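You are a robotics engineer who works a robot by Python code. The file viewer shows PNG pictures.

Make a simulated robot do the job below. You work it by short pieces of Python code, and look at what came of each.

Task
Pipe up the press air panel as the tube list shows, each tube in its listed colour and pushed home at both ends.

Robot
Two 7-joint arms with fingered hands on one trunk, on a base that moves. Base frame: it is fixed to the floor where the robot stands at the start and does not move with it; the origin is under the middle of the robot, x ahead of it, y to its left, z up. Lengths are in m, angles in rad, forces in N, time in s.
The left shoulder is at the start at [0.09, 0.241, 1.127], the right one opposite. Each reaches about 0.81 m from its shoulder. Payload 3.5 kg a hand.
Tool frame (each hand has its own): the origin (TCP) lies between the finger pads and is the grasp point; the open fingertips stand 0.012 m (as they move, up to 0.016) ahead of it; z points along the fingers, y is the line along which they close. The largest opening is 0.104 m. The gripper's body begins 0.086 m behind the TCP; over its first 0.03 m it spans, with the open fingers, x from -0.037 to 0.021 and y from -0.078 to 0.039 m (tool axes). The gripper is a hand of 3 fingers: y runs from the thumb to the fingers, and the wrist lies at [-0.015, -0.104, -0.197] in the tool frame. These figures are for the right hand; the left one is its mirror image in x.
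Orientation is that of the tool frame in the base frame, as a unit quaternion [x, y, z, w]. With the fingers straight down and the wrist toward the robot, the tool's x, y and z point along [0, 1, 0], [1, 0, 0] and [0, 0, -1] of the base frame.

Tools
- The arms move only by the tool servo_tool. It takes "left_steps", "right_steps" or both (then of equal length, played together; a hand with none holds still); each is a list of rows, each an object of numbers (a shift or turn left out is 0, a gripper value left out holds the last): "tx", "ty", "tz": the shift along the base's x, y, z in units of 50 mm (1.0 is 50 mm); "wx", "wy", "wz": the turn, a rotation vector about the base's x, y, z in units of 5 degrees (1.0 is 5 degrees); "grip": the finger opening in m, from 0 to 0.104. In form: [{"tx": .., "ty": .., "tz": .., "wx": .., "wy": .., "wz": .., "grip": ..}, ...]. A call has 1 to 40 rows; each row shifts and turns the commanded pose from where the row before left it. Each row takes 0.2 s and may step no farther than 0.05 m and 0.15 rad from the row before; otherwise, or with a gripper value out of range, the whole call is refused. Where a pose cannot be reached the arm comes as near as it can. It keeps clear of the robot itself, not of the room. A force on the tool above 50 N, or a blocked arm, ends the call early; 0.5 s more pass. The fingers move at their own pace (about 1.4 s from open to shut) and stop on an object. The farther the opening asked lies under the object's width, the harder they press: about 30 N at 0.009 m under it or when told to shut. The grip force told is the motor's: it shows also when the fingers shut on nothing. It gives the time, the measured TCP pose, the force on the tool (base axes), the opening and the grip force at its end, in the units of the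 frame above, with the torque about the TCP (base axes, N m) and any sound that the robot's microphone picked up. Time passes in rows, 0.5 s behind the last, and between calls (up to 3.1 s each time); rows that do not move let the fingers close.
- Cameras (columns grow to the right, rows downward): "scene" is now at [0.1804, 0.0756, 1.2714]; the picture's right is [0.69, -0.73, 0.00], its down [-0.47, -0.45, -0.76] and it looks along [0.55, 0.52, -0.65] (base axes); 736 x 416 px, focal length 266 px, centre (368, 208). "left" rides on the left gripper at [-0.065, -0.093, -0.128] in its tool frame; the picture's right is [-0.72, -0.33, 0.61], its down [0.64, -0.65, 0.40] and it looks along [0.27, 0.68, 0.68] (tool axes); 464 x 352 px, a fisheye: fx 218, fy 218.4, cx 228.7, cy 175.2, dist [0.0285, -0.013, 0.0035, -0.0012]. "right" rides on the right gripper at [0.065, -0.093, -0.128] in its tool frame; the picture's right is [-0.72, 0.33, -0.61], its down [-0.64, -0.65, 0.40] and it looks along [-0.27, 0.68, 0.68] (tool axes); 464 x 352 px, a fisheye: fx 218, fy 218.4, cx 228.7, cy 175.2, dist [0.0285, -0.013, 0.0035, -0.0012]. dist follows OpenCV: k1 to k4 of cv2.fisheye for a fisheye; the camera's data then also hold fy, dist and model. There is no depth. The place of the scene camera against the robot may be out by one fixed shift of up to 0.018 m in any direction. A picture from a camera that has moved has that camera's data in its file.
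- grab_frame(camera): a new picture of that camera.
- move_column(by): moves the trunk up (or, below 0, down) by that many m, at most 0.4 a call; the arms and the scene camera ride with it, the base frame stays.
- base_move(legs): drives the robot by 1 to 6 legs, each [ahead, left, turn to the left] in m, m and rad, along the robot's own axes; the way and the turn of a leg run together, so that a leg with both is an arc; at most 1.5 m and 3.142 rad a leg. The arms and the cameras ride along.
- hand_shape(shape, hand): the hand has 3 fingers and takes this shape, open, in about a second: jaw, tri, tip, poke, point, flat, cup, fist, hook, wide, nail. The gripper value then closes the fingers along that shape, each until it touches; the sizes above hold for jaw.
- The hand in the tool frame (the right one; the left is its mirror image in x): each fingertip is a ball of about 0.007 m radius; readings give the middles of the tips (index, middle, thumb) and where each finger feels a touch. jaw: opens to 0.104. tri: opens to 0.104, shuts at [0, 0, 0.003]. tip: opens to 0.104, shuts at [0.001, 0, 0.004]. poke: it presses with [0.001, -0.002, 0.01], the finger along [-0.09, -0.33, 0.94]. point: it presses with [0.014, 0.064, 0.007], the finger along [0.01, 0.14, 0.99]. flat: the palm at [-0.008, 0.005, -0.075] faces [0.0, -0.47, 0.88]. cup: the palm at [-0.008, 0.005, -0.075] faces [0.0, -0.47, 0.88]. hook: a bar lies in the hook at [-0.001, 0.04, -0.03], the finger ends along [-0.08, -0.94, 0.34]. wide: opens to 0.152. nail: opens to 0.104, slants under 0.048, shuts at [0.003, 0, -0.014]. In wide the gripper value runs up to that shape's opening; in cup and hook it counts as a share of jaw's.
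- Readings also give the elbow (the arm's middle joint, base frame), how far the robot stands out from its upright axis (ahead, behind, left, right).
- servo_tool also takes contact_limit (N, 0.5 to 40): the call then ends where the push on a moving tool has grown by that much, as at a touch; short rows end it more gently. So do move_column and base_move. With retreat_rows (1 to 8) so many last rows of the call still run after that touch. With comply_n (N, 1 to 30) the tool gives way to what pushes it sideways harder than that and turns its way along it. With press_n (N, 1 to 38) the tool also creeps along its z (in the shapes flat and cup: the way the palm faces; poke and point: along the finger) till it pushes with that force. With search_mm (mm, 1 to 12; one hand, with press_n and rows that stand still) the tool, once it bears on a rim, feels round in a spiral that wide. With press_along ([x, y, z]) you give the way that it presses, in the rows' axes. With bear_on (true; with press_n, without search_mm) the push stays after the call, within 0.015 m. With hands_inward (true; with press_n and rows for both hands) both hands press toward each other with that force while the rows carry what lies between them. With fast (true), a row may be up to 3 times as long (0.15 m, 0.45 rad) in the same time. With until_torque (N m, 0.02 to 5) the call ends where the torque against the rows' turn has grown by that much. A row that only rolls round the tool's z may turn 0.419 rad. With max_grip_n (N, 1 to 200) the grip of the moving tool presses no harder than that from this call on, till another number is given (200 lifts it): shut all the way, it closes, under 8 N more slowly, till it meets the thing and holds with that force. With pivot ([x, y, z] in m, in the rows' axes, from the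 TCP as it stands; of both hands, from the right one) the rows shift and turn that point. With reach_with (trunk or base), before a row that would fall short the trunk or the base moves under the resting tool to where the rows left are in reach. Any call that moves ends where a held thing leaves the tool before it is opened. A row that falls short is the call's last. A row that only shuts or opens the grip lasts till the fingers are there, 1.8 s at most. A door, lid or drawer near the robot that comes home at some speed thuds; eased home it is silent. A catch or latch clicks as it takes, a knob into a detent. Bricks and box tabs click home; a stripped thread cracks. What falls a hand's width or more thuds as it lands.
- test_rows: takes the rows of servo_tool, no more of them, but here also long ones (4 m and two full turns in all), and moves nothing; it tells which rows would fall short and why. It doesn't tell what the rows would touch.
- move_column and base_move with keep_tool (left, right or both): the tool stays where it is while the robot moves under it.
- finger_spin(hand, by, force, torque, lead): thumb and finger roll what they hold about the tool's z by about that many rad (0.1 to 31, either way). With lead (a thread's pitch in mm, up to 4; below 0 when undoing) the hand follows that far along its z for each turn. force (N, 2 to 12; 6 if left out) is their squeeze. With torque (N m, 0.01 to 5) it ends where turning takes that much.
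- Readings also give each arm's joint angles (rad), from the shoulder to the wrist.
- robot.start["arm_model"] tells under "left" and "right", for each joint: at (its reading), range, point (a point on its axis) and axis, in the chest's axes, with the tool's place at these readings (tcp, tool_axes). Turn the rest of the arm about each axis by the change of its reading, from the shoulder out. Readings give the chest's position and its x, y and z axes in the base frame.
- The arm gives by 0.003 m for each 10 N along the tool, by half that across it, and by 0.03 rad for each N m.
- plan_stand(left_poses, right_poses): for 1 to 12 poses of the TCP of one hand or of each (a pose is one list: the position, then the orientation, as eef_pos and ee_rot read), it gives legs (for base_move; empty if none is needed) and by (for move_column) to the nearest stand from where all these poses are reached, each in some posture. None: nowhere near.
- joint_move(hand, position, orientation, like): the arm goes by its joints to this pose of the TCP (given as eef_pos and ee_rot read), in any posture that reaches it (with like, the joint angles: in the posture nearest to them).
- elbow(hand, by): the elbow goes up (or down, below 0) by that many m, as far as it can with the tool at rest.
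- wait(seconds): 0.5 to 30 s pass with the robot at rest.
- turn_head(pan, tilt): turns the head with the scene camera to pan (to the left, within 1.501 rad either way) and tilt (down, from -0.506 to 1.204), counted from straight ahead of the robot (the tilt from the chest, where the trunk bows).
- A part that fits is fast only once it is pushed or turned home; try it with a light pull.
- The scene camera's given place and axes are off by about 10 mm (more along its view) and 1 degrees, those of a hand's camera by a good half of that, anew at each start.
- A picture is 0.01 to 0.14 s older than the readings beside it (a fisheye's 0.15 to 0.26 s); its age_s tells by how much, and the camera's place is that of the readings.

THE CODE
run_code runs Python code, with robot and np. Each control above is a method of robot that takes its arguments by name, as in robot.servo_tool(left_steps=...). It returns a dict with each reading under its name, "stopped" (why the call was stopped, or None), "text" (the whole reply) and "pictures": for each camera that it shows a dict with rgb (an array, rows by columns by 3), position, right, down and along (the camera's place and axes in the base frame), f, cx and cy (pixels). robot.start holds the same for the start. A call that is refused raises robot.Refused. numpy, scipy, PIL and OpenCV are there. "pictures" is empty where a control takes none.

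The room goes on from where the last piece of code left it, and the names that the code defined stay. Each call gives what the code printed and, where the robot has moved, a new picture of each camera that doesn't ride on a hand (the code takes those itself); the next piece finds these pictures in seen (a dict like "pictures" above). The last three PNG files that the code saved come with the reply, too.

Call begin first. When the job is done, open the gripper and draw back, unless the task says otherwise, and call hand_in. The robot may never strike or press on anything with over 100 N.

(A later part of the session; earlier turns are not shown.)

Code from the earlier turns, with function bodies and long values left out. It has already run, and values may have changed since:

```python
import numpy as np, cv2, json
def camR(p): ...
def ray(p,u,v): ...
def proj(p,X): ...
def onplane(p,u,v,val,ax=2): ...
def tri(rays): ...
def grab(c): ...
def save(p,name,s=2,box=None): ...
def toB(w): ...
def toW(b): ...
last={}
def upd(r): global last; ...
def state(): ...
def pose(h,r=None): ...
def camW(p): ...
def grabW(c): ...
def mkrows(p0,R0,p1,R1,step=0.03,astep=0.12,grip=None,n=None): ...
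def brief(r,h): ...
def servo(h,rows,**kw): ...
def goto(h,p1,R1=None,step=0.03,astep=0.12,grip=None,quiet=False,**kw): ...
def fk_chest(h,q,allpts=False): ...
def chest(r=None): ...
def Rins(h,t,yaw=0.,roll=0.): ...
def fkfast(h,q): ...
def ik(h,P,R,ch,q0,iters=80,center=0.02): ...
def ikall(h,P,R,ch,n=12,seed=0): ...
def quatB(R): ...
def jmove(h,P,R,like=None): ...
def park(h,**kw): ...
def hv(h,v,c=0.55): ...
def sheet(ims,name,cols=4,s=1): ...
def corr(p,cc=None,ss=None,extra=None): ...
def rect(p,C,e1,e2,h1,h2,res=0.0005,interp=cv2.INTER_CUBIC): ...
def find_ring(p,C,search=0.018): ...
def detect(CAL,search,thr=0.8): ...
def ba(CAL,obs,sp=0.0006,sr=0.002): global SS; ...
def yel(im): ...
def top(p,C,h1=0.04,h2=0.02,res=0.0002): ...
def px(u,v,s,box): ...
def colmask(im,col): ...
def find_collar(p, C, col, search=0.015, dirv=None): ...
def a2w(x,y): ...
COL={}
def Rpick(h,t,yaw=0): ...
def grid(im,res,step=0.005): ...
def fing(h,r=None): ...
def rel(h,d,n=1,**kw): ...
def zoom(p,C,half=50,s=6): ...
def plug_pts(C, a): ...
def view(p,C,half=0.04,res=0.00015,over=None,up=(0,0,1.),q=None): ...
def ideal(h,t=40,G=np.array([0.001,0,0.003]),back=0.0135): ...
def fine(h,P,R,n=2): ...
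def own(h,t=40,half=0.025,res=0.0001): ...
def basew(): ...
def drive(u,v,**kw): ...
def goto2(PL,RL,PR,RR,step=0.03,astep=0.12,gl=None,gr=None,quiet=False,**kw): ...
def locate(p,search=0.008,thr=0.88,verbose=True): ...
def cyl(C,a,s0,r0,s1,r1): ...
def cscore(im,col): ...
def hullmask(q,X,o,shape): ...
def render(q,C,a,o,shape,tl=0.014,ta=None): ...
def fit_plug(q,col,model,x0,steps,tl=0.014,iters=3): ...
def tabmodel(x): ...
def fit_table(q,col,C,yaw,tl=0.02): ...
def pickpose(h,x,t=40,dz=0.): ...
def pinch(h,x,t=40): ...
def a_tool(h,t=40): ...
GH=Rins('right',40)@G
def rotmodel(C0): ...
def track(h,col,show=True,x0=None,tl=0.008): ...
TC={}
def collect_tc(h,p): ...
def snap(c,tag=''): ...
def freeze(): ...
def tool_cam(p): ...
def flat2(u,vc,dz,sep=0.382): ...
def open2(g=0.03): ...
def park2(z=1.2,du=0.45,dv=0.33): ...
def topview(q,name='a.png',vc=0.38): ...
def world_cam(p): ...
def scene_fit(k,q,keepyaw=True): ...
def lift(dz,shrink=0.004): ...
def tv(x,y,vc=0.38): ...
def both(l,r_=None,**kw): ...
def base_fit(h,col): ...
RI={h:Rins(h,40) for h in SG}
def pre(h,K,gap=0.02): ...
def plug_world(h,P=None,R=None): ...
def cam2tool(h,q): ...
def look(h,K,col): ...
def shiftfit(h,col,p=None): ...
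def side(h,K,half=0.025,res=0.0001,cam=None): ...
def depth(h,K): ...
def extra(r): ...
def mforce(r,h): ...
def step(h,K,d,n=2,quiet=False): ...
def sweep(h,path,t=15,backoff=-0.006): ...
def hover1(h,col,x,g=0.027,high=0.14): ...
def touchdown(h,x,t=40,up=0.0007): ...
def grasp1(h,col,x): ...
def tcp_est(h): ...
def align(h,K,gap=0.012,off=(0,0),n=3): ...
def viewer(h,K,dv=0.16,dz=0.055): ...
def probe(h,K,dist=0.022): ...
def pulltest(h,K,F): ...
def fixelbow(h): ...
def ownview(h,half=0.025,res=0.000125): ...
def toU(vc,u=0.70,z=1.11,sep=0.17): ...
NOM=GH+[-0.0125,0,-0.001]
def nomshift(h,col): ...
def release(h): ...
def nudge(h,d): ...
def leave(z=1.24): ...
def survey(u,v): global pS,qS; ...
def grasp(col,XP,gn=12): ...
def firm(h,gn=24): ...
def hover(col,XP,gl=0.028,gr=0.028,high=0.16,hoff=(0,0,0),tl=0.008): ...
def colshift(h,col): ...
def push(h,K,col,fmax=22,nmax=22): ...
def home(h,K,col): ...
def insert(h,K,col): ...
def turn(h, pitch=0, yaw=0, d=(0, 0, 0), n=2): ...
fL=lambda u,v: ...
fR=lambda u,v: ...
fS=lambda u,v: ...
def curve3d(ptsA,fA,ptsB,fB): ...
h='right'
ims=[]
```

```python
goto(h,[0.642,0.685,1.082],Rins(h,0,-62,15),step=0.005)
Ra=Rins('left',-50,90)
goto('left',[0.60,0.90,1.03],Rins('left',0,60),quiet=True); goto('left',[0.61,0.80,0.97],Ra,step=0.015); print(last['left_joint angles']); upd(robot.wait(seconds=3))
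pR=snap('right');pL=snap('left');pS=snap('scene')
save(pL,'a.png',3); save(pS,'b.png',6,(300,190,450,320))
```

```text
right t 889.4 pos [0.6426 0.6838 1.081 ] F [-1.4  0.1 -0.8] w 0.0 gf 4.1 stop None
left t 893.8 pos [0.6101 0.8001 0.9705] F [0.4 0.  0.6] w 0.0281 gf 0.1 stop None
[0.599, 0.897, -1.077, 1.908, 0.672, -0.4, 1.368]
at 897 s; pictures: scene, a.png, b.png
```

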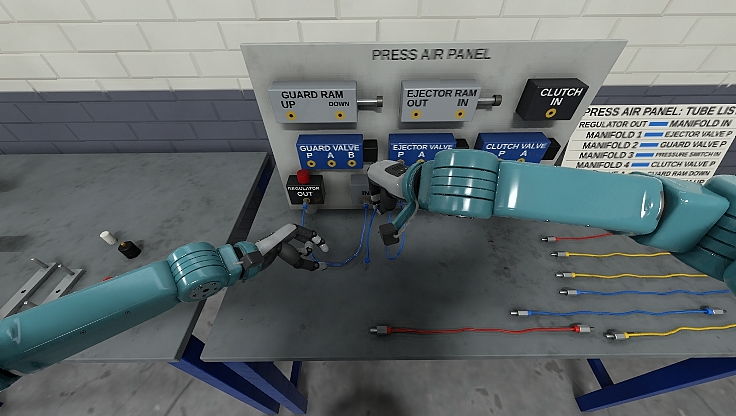

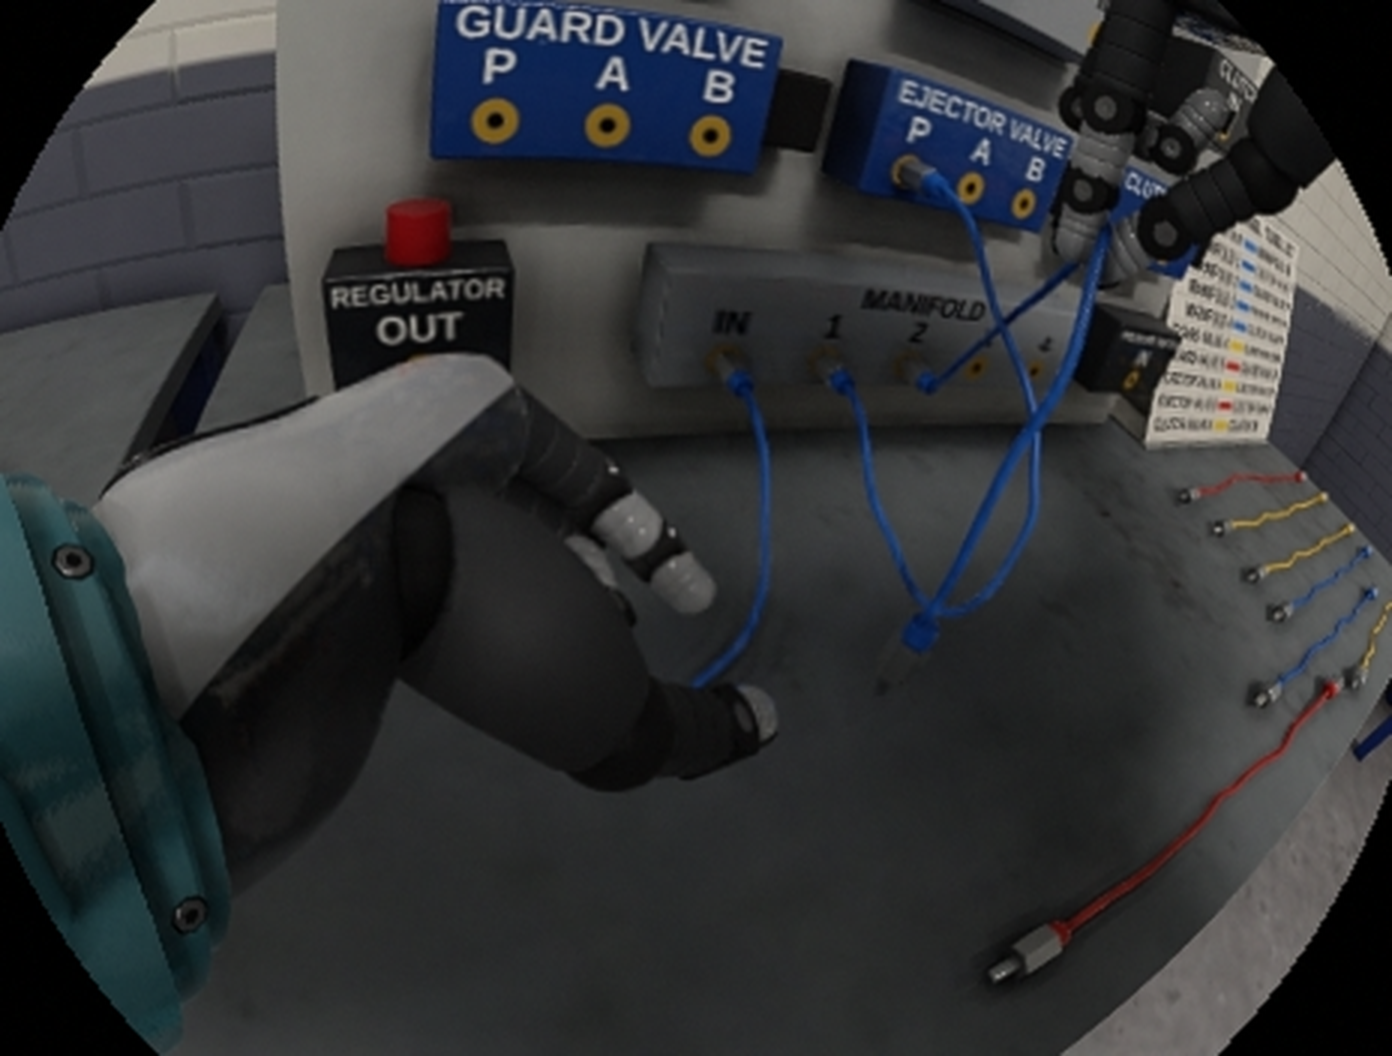

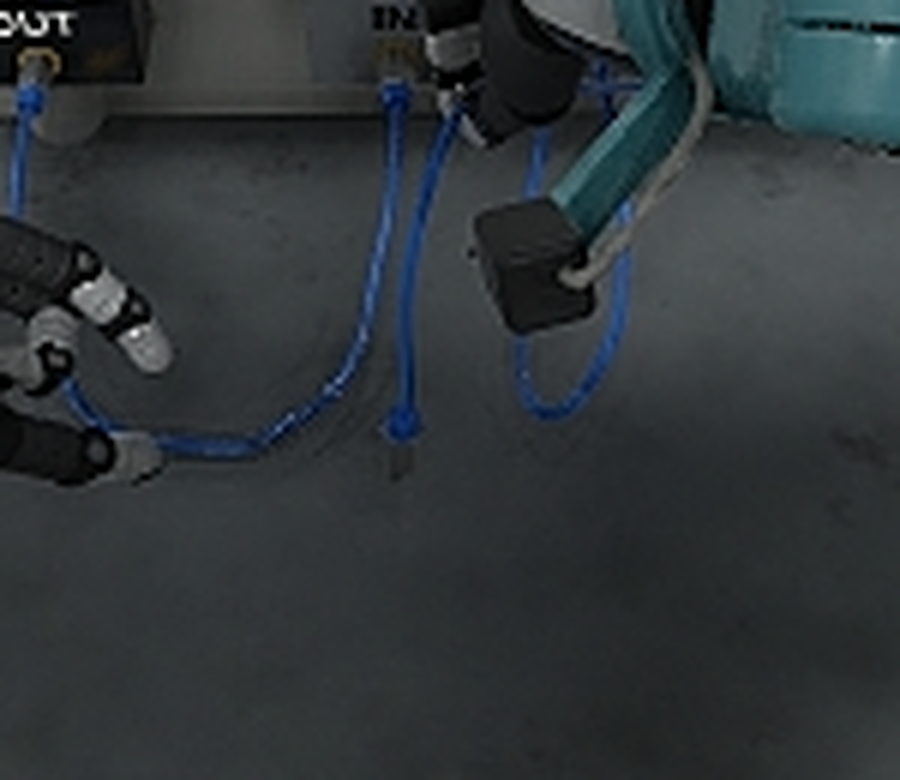

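```python
qL,qR,qS2=world_cam(pL),world_cam(pR),locate(pS)[0]
fL=lambda u,v:ray(qL,*px(u,v,3,(0,0))); fS=lambda u,v:ray(qS2,*px(u,v,6,(300,190)))
C,e=tri([fL(921,633),fS(402,425)]); T,e2=tri([fL(881,690),fS(396,478)]); a=(T-C)/np.linalg.norm(T-C); print(C,e,T,e2,a,np.linalg.norm(T-C))
def stretch(im):
    f=im.astype(np.float32); lo,hi=np.percentile(f,[0.5,97]); return np.clip((f-lo)/(hi-lo)*230+10,0,255).astype(np.uint8)
ims=[stretch(view(p,C+0.017*a,0.03,0.00015,over=ov,q=q,up=(1,0,0.3))[0]) for ov in(plug_pts(C,a),None) for p,q in((pL,qL),(pS,qS2),(pR,qR))]
sheet(ims,'a.png',3,1.3)
```

```text
locate scene 8 extra mm/mrad [ 0.1 -0.1 -0.1  0.1 -0.1 -0. ] mean off [0.  0.1 0. ] rms 0.03
[0.615  0.7085 0.9428] [0.0009015639909327746, 0.0009015639909325879] [0.6141 0.7111 0.9088] [0.0006654669782013269, 0.0006654669782010259] [-0.0275  0.079  -0.9965] 0.034093710762399074
at 897 s; pictures: a.png
```

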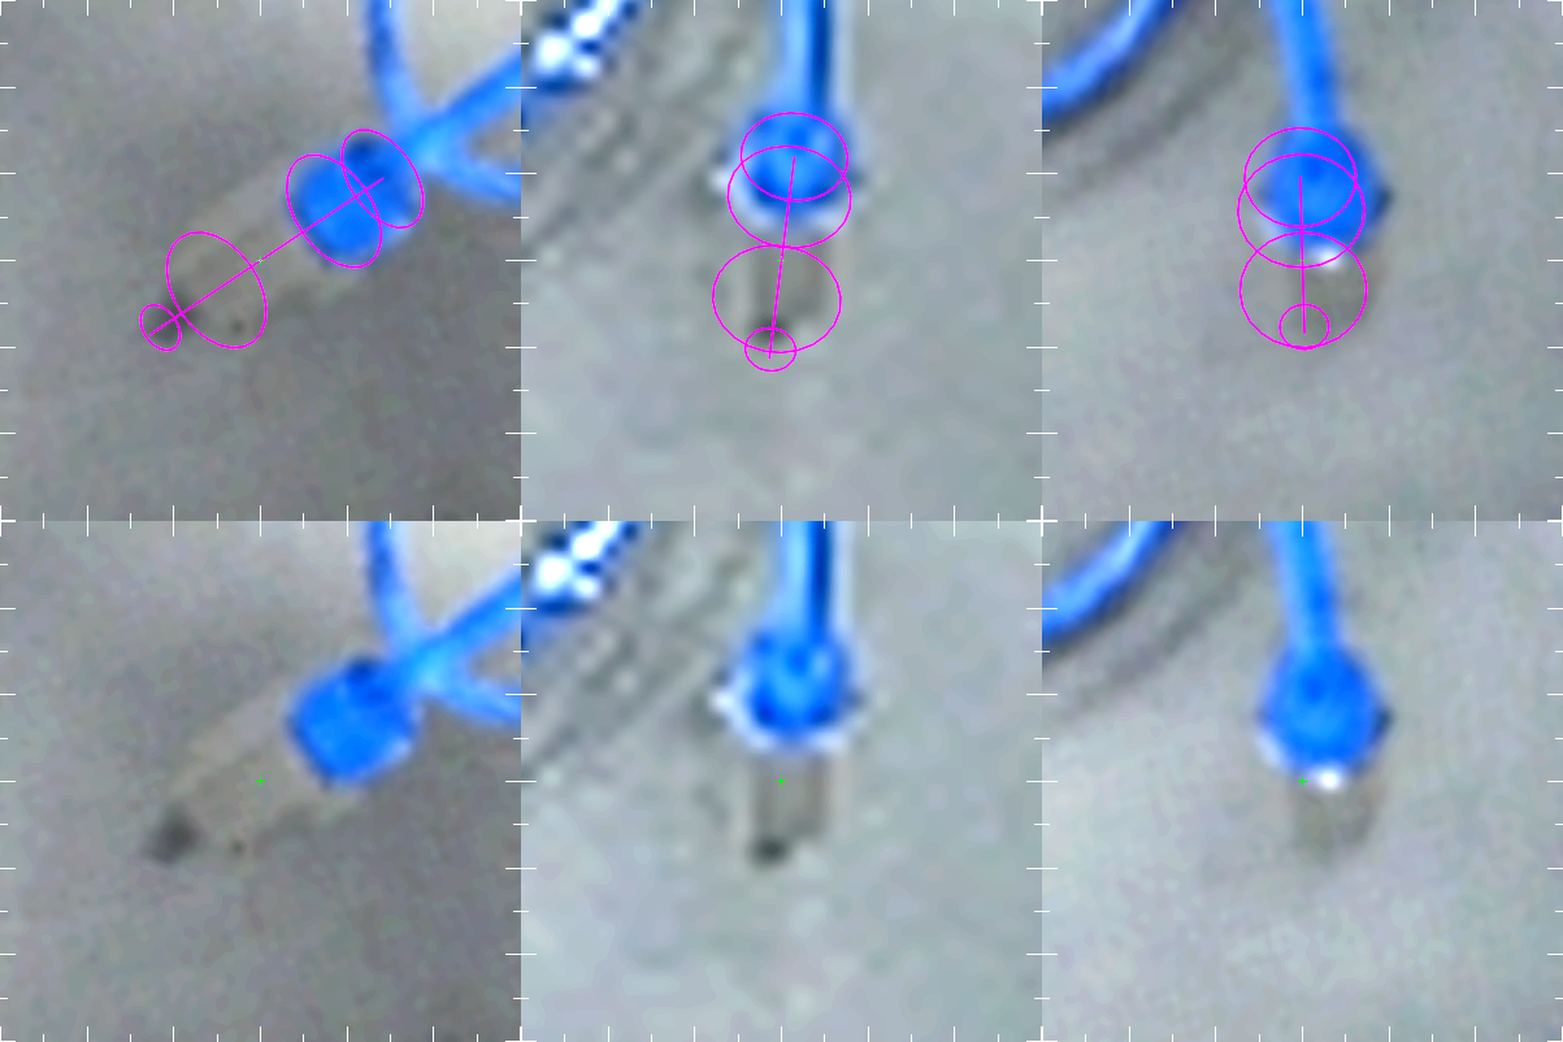

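```python
Ra=Rins('left',-47,90); Ri=Ra@RI['left'].T; WANT=GH+[-0.0125,0,0.0015]
C=np.array([0.615,0.708,0.9425]); Pt=C-Ri@WANT
goto('left',Pt+[0,0.03,0.005],Ra,step=0.01,quiet=True); goto('left',Pt,Ra,step=0.005); state()
def wantshift(h,W):
    v=TC[h]; d=NOM-v[:3]; d/=np.linalg.norm(d); e1=np.cross(d,[0,0,1.]);e1/=np.linalg.norm(e1);e2=np.cross(d,e1); return np.array([(W-NOM)@e1,(W-NOM)@e2])*1000,e1,e2
print('want',wantshift('left',WANT)[0],'have',colshift('left','b'),'tcp err',(tcp_est('left')-Pt)*1000); fing('left')
pS=snap('scene'); qS2=corr(pS)
sheet([ownview('left',0.03,0.00012),view(pS,C+[0,0,-0.012],0.03,0.00012,q=qS2,up=(1,0,0.3),over=plug_pts(C,np.array([0,0.05,-1])))[0]],'a.png',2,1.4)
```

```text
left t 900.5 pos [0.6155 0.7112 0.9331] F [-0.7  0.8  0.2] w 0.0281 gf 0.0 stop None
want [ 0.     -2.2989] have (array([ 0.0929, -3.0039]), np.float64(0.9544203877449036)) tcp err [-0.0053 -0.6662  1.5229]
  tips [[0.0, 0.0208, 0.0036], [0.0083, -0.0046, -0.0466], [-0.0003, -0.0221, 0.003]] touch None w 0.0281 gf 0.1
at 901 s; pictures: scene, a.png
```

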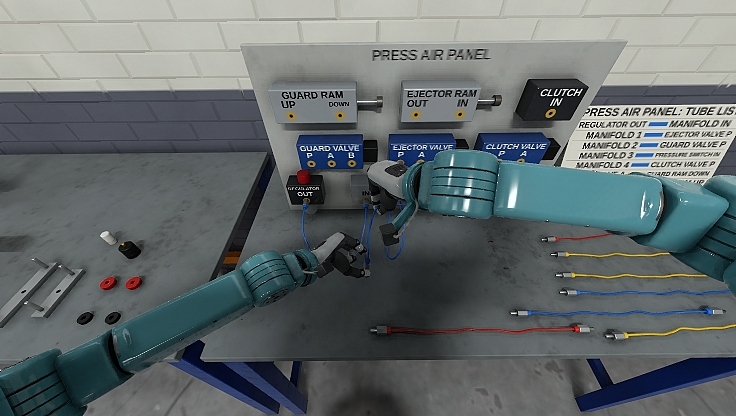

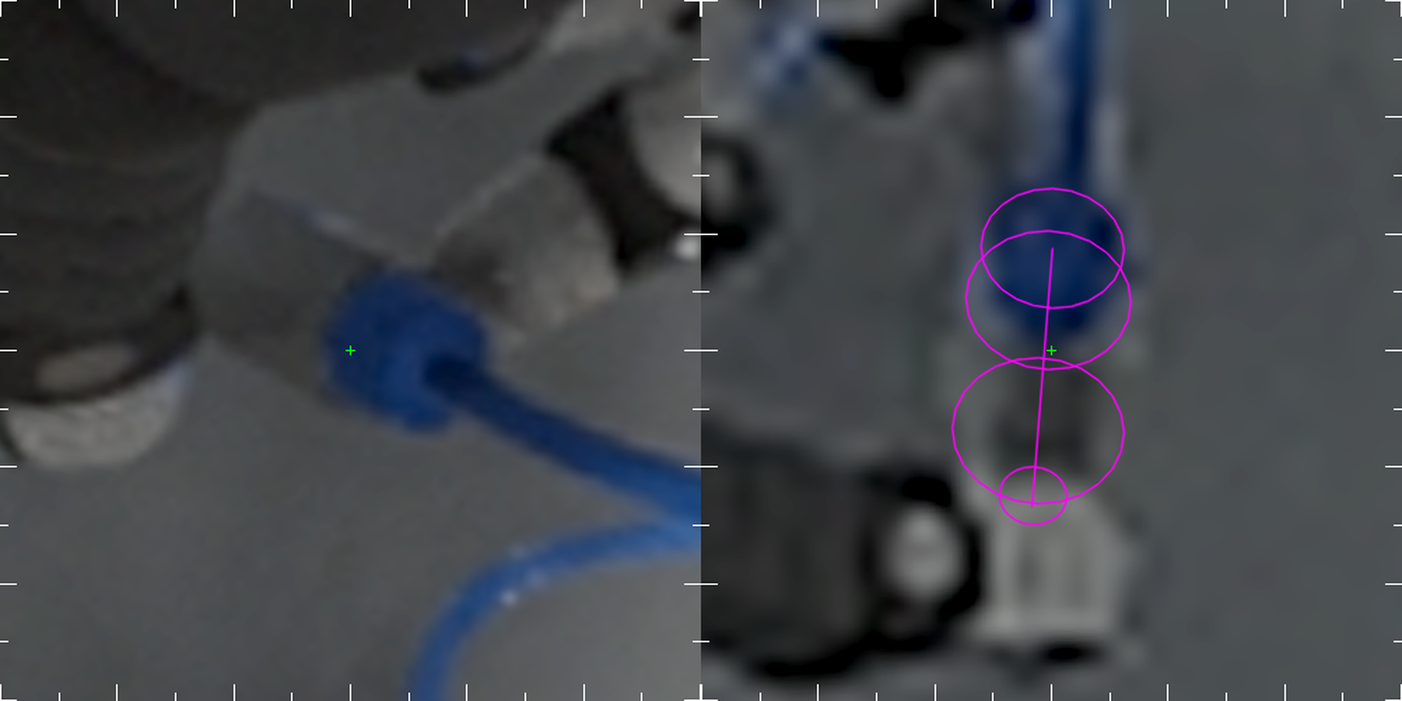

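```python
nudge('left',[0,0.0006,-0.0005])
servo('left',[{'grip':0.023}]); r=servo('left',[{'grip':0.0},{},{},{},{},{}],max_grip_n=16); print(r['stopped']); fing('left'); print(colshift('left','b'))
ims=[ownview('left')]
upd(robot.wait(seconds=5)); fing('left'); print(colshift('left','b')); ims.append(ownview('left'))
sheet(ims,'a.png',2,1.6)
```

```text
None
  tips [[-0.0009, 0.0106, 0.0042], [0.0085, -0.0031, -0.0581], [-0.0006, -0.0144, 0.003]] touch [[-0.0011, 0.0074, 0.0042], None, [-0.0007, -0.0092, 0.004]] w 0.0107 gf 7.1
(array([-2.3798,  0.3645]), np.float64(0.9601274132728577))
  tips [[-0.0007, 0.012, 0.0042], [0.0085, -0.0031, -0.0581], [0.0001, -0.0147, 0.0017]] touch [[-0.0005, 0.0077, 0.0047], None, [-0.0014, -0.0085, 0.0047]] w 0.011 gf 7.0
(array([-1.9363,  0.3431]), np.float64(0.9615675210952759))
at 910 s; pictures: scene, a.png
```

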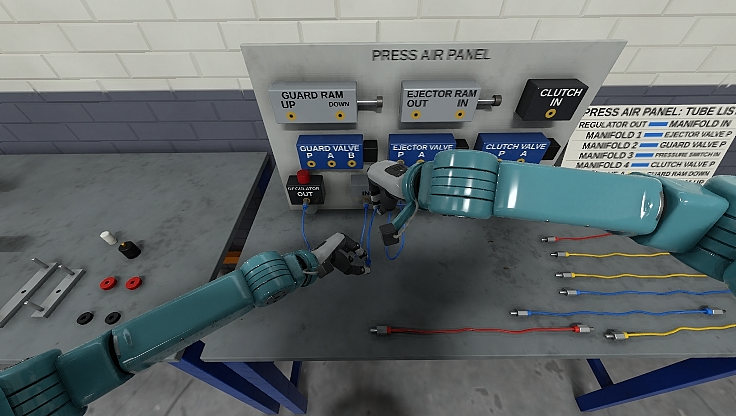

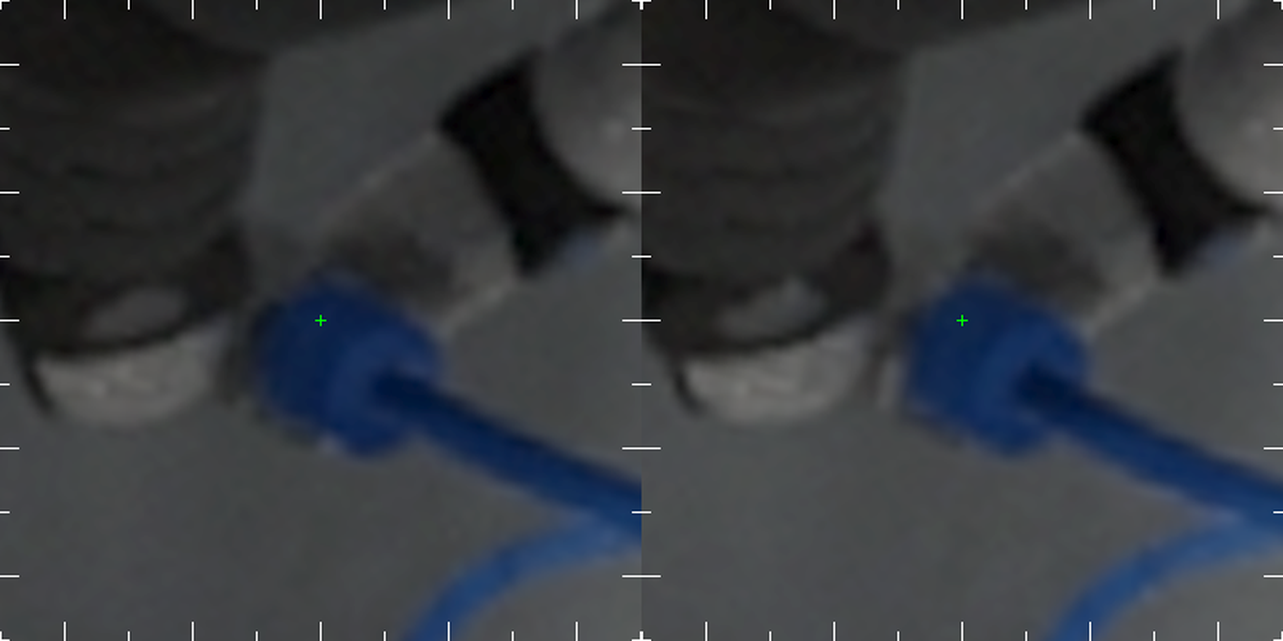

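```python
servo('left',[{'grip':0.028},{},{}]); nudge('left',[0.001,-0.003,-0.001]); upd(robot.wait(seconds=2)); print('open',colshift('left','b'))
servo('left',[{'grip':0.023}]); print('023',colshift('left','b'))
r=servo('left',[{'grip':0.0},{},{},{},{},{}],max_grip_n=16); print(r['stopped']); fing('left'); print(colshift('left','b'))
ims=[ownview('left')]
upd(robot.wait(seconds=5)); fing('left'); print(colshift('left','b')); ims.append(ownview('left'))
sheet(ims,'a.png',2,1.6)
```

```text
open (array([-0.1101, -3.4835]), np.float64(0.9591196179389954))
023 (array([-0.036 , -3.9783]), np.float64(0.9641581773757935))
stopped in row 6 (left hand): the held thing left the tool; the commanded pose is now the measured one
  tips [[-0.001, 0.0074, 0.0056], [0.0089, -0.0038, -0.0475], [0.0014, -0.0083, 0.0026]] touch [[0.002, 0.0112, -0.0212], None, None] w 0.0 gf 6.0
(array([2.2988, 6.3425]), np.float64(0.41822123527526855))
  tips [[-0.0029, 0.0039, 0.0039], [0.009, -0.003, -0.0588], [0.0002, -0.0056, 0.003]] touch None w 0.0 gf 7.4
(array([7.6106, 8.2373]), np.float64(0.46841704845428467))
at 923 s; pictures: scene, a.png
```

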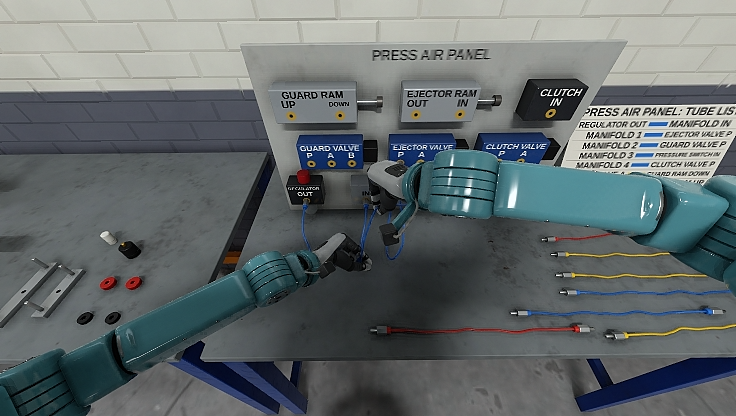

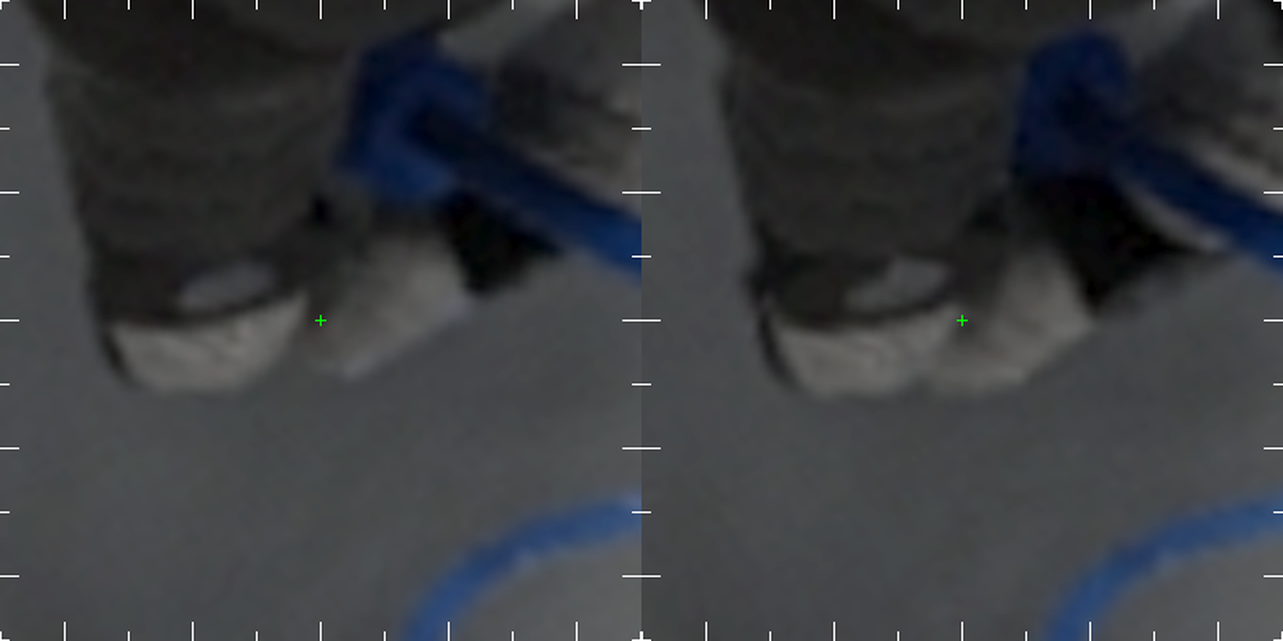

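```python
def hangfit(C0,cams=('scene','left','right')):
    qs=[]
    for c in cams:
        p=snap(c); q=locate(p,verbose=False)[0] if c=='scene' else world_cam(p); qs.append(q)
    rays=[]
    for q in qs:
        d=C0-q['position']; d/=np.linalg.norm(d); e1=np.cross(d,[0,0,1.]);e1/=np.linalg.norm(e1);e2=np.cross(d,e1)
        a=np.array([0,0.04,-1.]);a/=np.linalg.norm(a)
        x,sc=fit_plug(q,'b',lambda x:(C0+x[0]*e1+x[1]*e2,a),[0,0],[0.003,0.003],0.004)
        D=C0+x[0]*e1+x[1]*e2-q['position']; print('  ',q['cam'],round(sc,2),end='')
        if sc>0.85: rays.append((q['position'],D/np.linalg.norm(D)))
    X,e=tri(rays); print(' ->',X,np.round(e,4)); return X
servo('left',[{'grip':0.03},{},{},{}]); rel('left',[0,0.025,0],4); upd(robot.wait(seconds=4))
C=hangfit(C)
WANT=GH+[-0.0125,0,0.0015]; Pt=C-Ri@WANT
goto('left',Pt,Ra,step=0.005,quiet=True)
for i in range(2): nudge('left',0.7*(Pt-tcp_est('left')))
servo('left',[{'grip':0.024}]); print('tcp err',(tcp_est('left')-Pt)*1000,'open',colshift('left','b'))
r=servo('left',[{'grip':0.0},{},{},{},{},{}],max_grip_n=14); print(r['stopped']); fing('left'); print(colshift('left','b'))
ims=[ownview('left')]
upd(robot.wait(seconds=3)); fing('left'); print(colshift('left','b')); ims.append(ownview('left'))
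sheet(ims,'a.png',2,1.6)
```

```text
left t 925.8 pos [0.6148 0.7345 0.9313] F [-1.  -0.7  0.9] w 0.0326 gf 0.0 stop None
   scene 0.97   left 0.91   right 0.97 -> [0.6149 0.7065 0.9418] [0.0002 0.0011 0.0013]
tcp err [-0.3383 -0.2805 -0.0143] open (array([ 1.4749, -2.4651]), np.float64(0.9602765440940857))
None
  tips [[-0.0008, 0.011, 0.0037], [0.0083, -0.0029, -0.0579], [-0.0005, -0.0131, 0.0024]] touch [[-0.0009, 0.0078, 0.0038], None, [-0.0006, -0.008, 0.003]] w 0.0122 gf 14.3
(array([-0.9146, -1.8277]), np.float64(0.9586519598960876))
  tips [[-0.0008, 0.011, 0.0037], [0.0076, -0.0024, -0.0591], [-0.0011, -0.0124, 0.0024]] touch [[-0.0007, 0.0085, 0.0041], None, [-0.0014, -0.0082, 0.0025]] w 0.0122 gf 14.6
(array([-0.6582, -1.5642]), np.float64(0.9549992680549622))
at 940 s; pictures: scene, a.png
```

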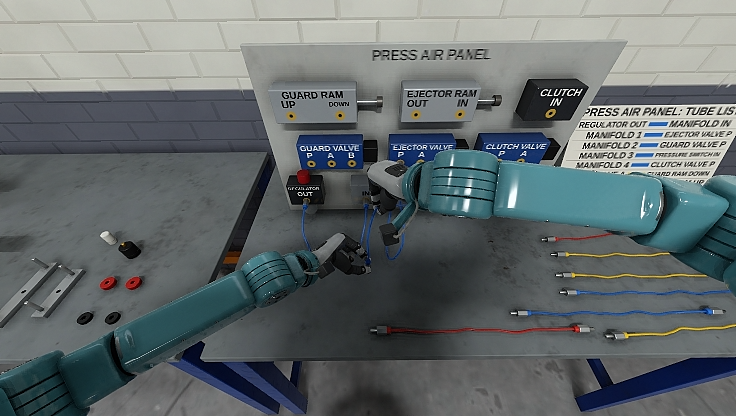

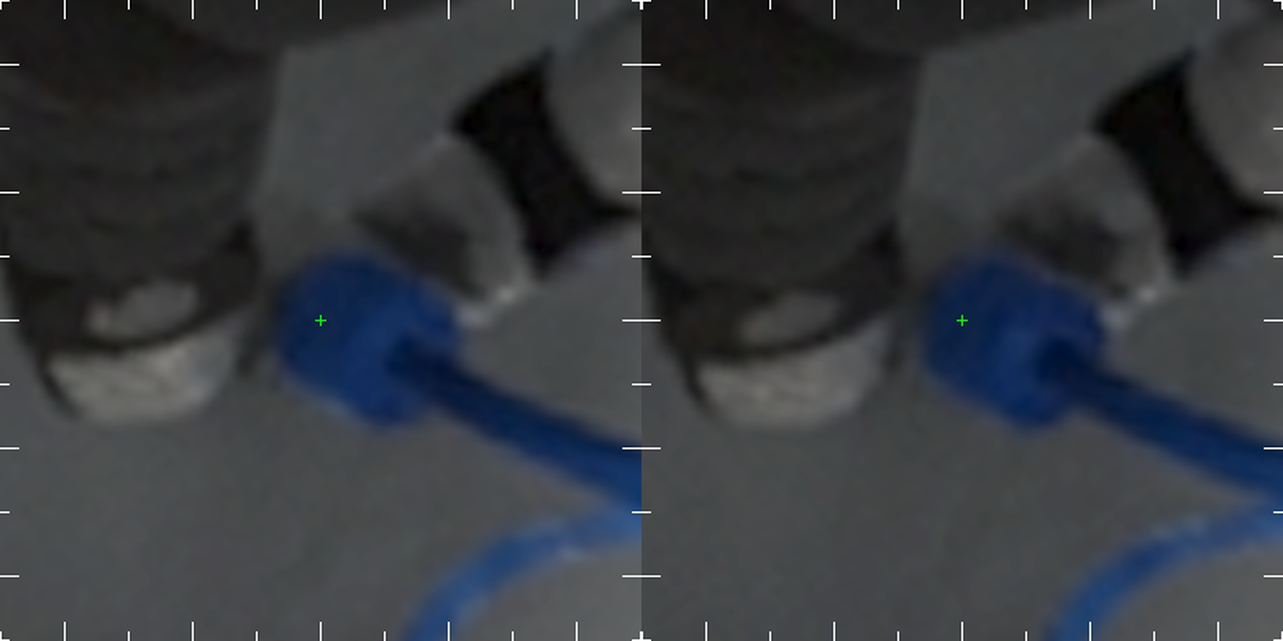

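```python
state()
sheet([snap('scene'),snap('left'),snap('right')],'a.png',2,1.3)
```

```text
at 941 s; pictures: scene, a.png
```

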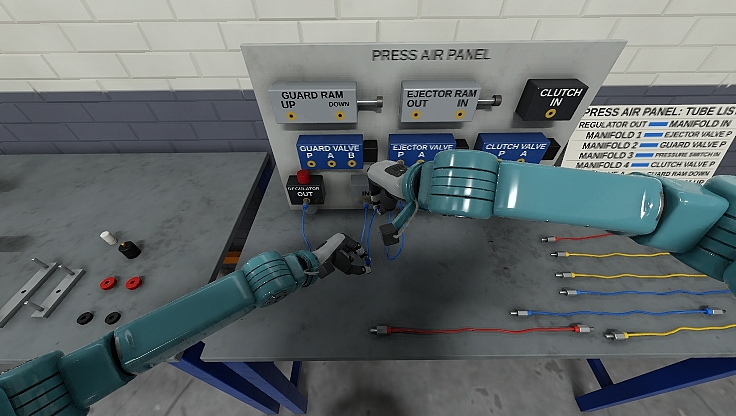

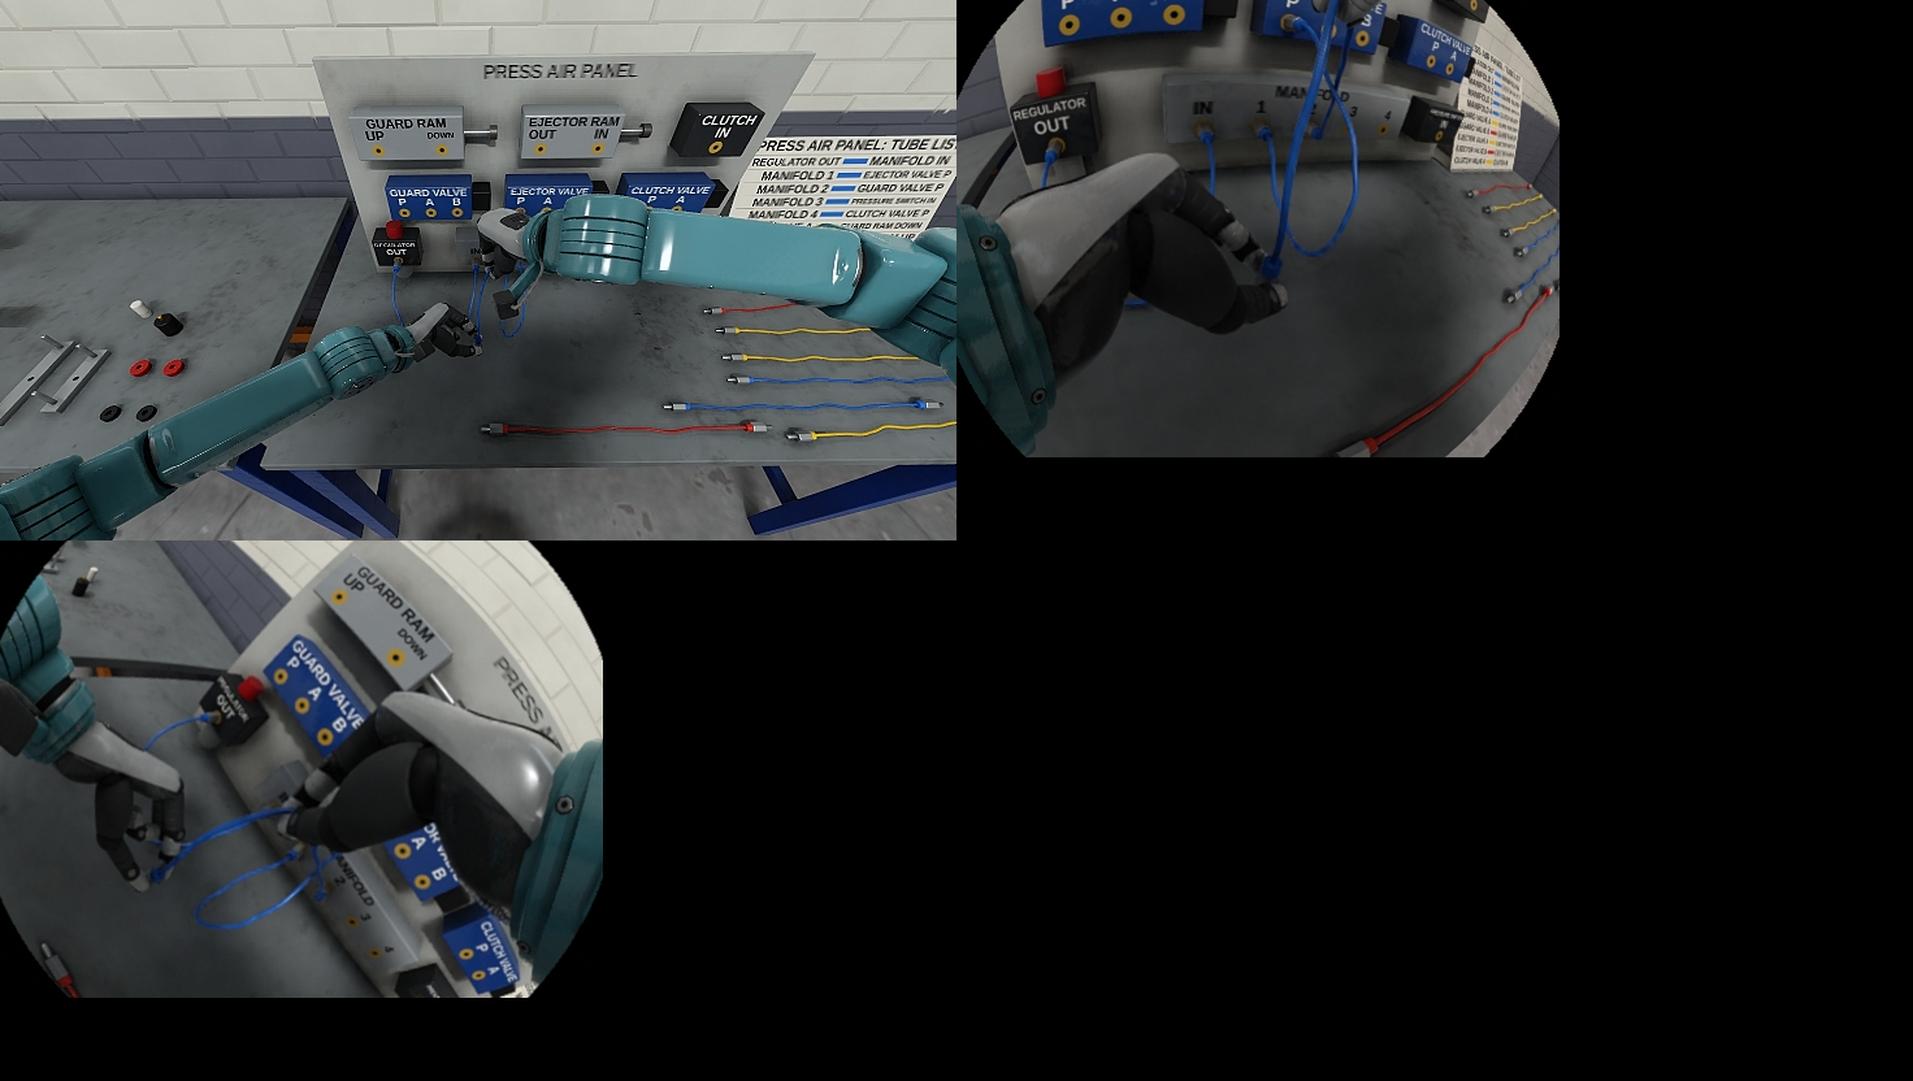

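```python
state(); fing('left'); print(colshift('left','b') if False else '')
import inspect
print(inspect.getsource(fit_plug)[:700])
print(COL.keys())
firm('left',20); fing('left')
```

```text
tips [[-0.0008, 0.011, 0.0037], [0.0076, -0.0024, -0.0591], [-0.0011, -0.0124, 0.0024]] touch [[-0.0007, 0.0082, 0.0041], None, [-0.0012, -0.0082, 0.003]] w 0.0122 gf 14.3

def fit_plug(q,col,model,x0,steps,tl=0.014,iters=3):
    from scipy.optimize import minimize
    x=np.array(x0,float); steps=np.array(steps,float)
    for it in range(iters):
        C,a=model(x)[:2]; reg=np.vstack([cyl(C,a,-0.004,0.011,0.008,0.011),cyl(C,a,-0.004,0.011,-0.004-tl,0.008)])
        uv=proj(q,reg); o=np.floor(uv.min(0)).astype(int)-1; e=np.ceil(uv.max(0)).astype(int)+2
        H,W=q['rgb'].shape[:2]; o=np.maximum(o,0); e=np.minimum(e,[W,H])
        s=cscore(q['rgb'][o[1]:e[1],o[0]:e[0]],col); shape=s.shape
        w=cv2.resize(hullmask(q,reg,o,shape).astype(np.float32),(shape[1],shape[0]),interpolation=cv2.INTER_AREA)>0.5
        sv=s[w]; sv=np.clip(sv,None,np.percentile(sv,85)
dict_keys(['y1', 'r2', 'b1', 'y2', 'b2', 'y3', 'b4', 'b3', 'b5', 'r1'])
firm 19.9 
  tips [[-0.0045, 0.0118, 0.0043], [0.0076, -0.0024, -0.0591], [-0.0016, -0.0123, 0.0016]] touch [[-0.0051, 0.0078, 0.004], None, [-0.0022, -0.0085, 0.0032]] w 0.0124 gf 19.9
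at 942 s; pictures: scene
```

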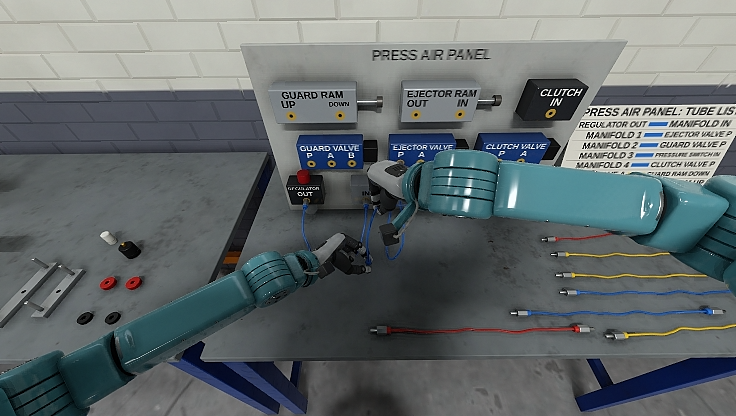

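```python
state(); fing('left'); print(colshift('left','b'))
pr=snap('right'); q=world_cam(pr); P,R=pose('left'); print(P)
sheet([ownview('left',0.025,0.0001), view(pr,P,0.04,0.00016,q=q)[0]],'a.png',2,1.3)
```

```text
tips [[-0.0012, 0.0115, 0.0038], [0.0076, -0.0024, -0.0591], [-0.0016, -0.0118, 0.0018]] touch [[-0.0016, 0.0081, 0.0044], None, [-0.0016, -0.008, 0.0026]] w 0.0116 gf 19.8
(array([ 0.068 , -1.8614]), np.float64(0.9598757028579712))
[0.6156 0.7103 0.9313]
at 943 s; pictures: scene, a.png
```

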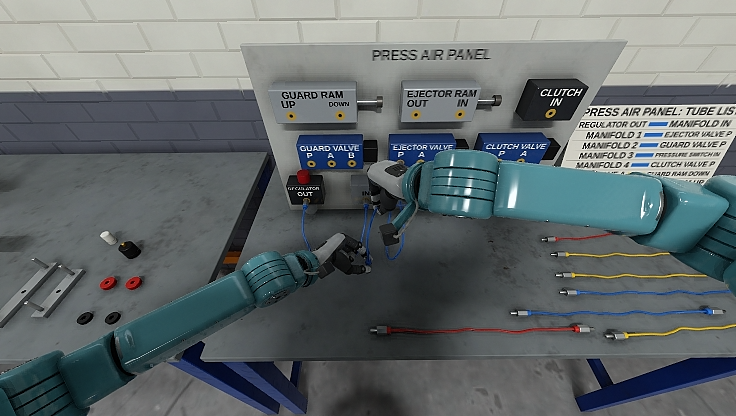

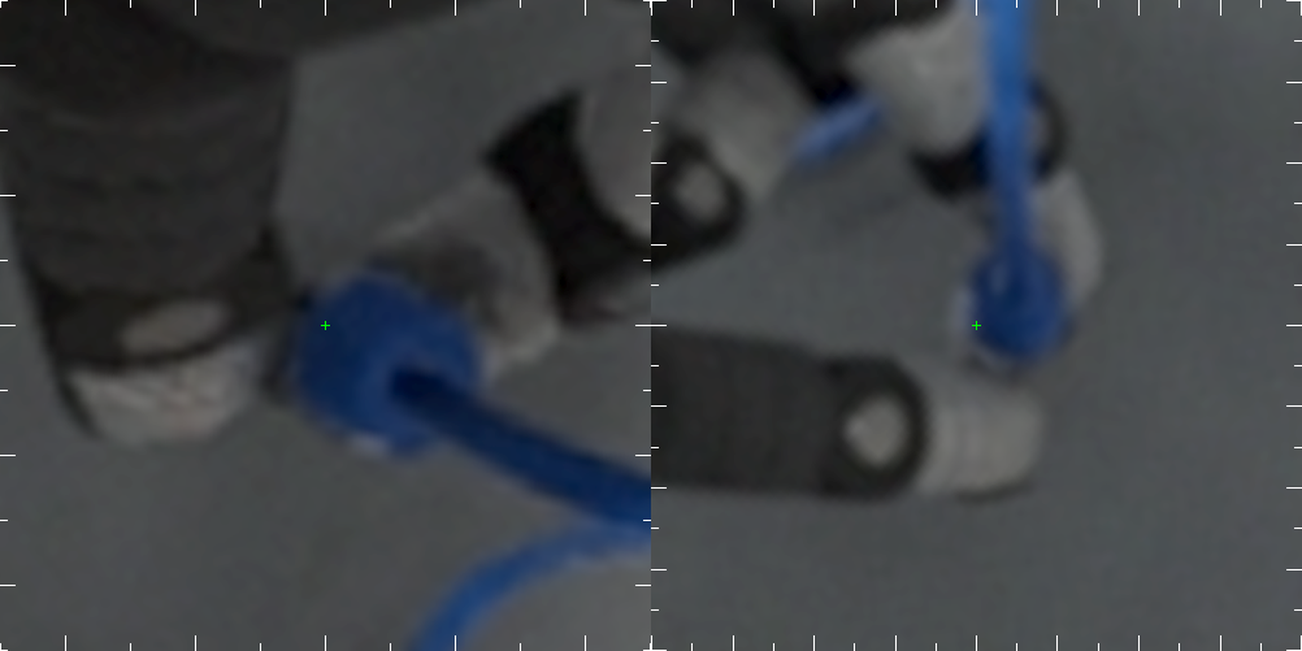

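```python
r=servo('right',[{'grip':0.03},{},{}],max_grip_n=14); brief(r,'right')
r=rel('right',[0,-0.01,0.06],4); brief(r,'left')
P,R=pose('right')
goto('right',[0.62,0.50,1.20],Rins('right',30,-30),step=0.025)
fing('left'); print(colshift('left','b'))
print(last['left_joint angles'],last['right_joint angles'])
sheet([snap('left'),snap('right')],'a.png',2,1.5)
```

```text
right t 944.3 pos [0.6427 0.6838 1.081 ] F [-0.3 -0.4 -0.6] w 0.0311 gf 0.0 stop None
right t 945.6 pos [0.6424 0.6728 1.1434] F [ 0.3 -0.1 -0.2] w 0.0312 gf 0.2 stop None
left t 945.6 pos [0.6156 0.7103 0.9312] F [ 0.5 -0.4 -0.5] w 0.0116 gf 19.8 stop None
right t 947.8 pos [0.6196 0.5027 1.2004] F [-0.6  0.3  0.4] w 0.0312 gf 0.0 stop None
  tips [[-0.0015, 0.012, 0.0033], [0.0076, -0.0024, -0.0591], [-0.0002, -0.0133, 0.0014]] touch [[-0.0011, 0.0075, 0.0029], None, [0.0006, -0.0084, 0.0018]] w 0.0119 gf 19.6
(array([-0.4627, -2.1707]), np.float64(0.9596666693687439))
[0.532, 0.564, -1.045, 1.766, 0.396, -0.576, 1.415] [1.656, 1.08, -1.37, 2.274, 1.155, -1.148, 0.063]
at 948 s; pictures: scene, a.png
```

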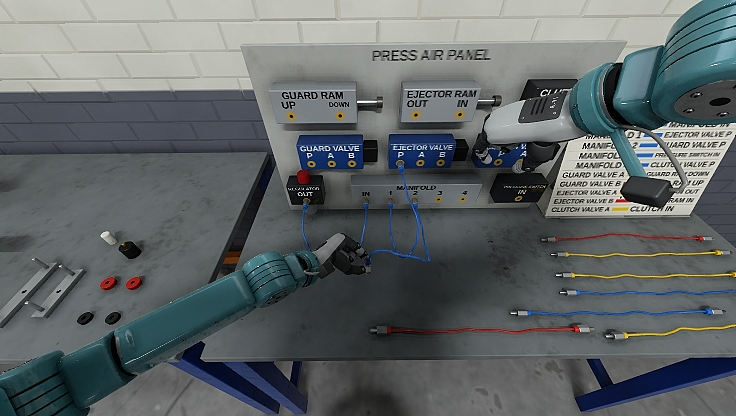

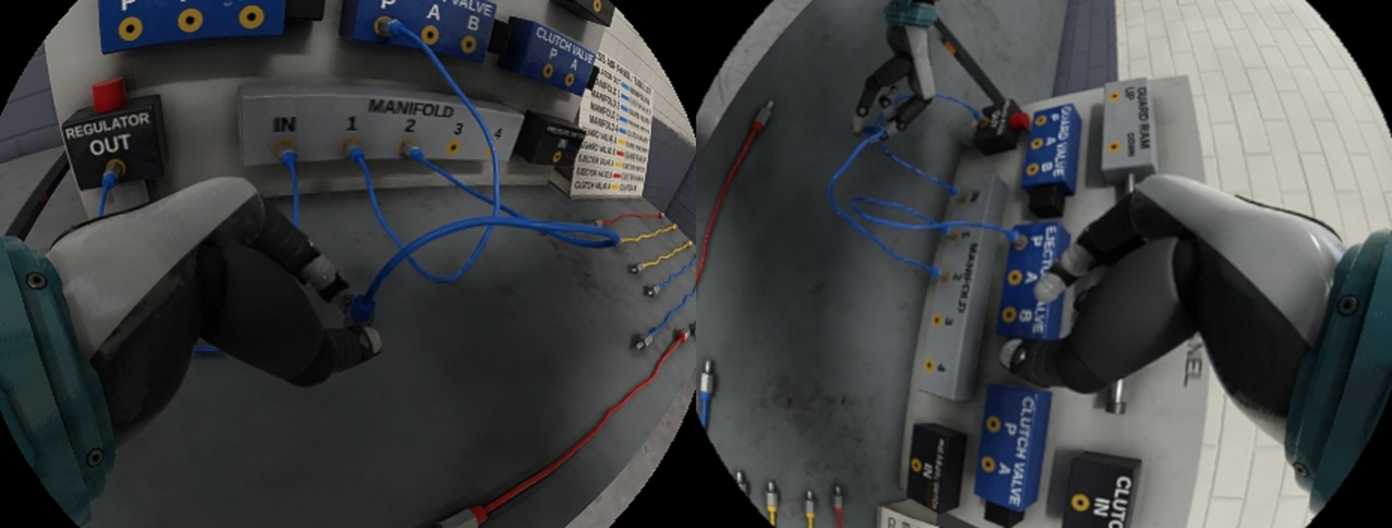

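```python
goto('left',[0.63,0.75,1.03],Rins('left',10,60),step=0.015,astep=0.1)
print(colshift('left','b'),last['left_joint angles'])
goto('left',[0.67,0.80,1.06],Rins('left',40,15),step=0.015,astep=0.1)
print(colshift('left','b'),last['left_joint angles'])
goto('left',[0.69,0.81,1.065],RI['left'],step=0.015,astep=0.1)
drive(0.19,0.735)
fing('left'); print(colshift('left','b'),last['left_joint angles'],pose('left')[0])
sheet([snap('left'),snap('right')],'a.png',2,1.5)
```

```text
left t 951.4 pos [0.6291 0.7483 1.0301] F [ 0.3 -0.3  0.1] w 0.0118 gf 19.7 stop None
(array([-1.7782, -2.226 ]), np.float64(0.9749070405960083)) [1.178, 0.473, -1.368, 1.953, 0.597, -1.398, 0.843]
left t 954.1 pos [0.6703 0.8015 1.0603] F [-0.   1.1 -0.2] w 0.0119 gf 20.3 stop None
(array([-0.984 , -1.7115]), np.float64(0.9567784070968628)) [1.339, 0.764, -1.566, 2.047, 0.567, -0.857, 0.049]
left t 955.3 pos [0.6908 0.8104 1.0639] F [-0.2 -0.3  0.5] w 0.0119 gf 19.9 stop None
base [0.1888 0.7365 0.0004] None
  tips [[-0.0012, 0.0112, 0.0027], [0.0076, -0.0024, -0.0591], [-0.0005, -0.0128, 0.003]] touch [[-0.0013, 0.0085, 0.0034], None, [-0.001, -0.0083, 0.0033]] w 0.0114 gf 20.0
(array([-1.2071, -1.36  ]), np.float64(0.962711751461029)) [1.497, 0.822, -1.717, 1.897, 1.023, -0.501, -0.463] [0.718  0.8444 1.0629]
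at 957 s; pictures: scene, a.png
```

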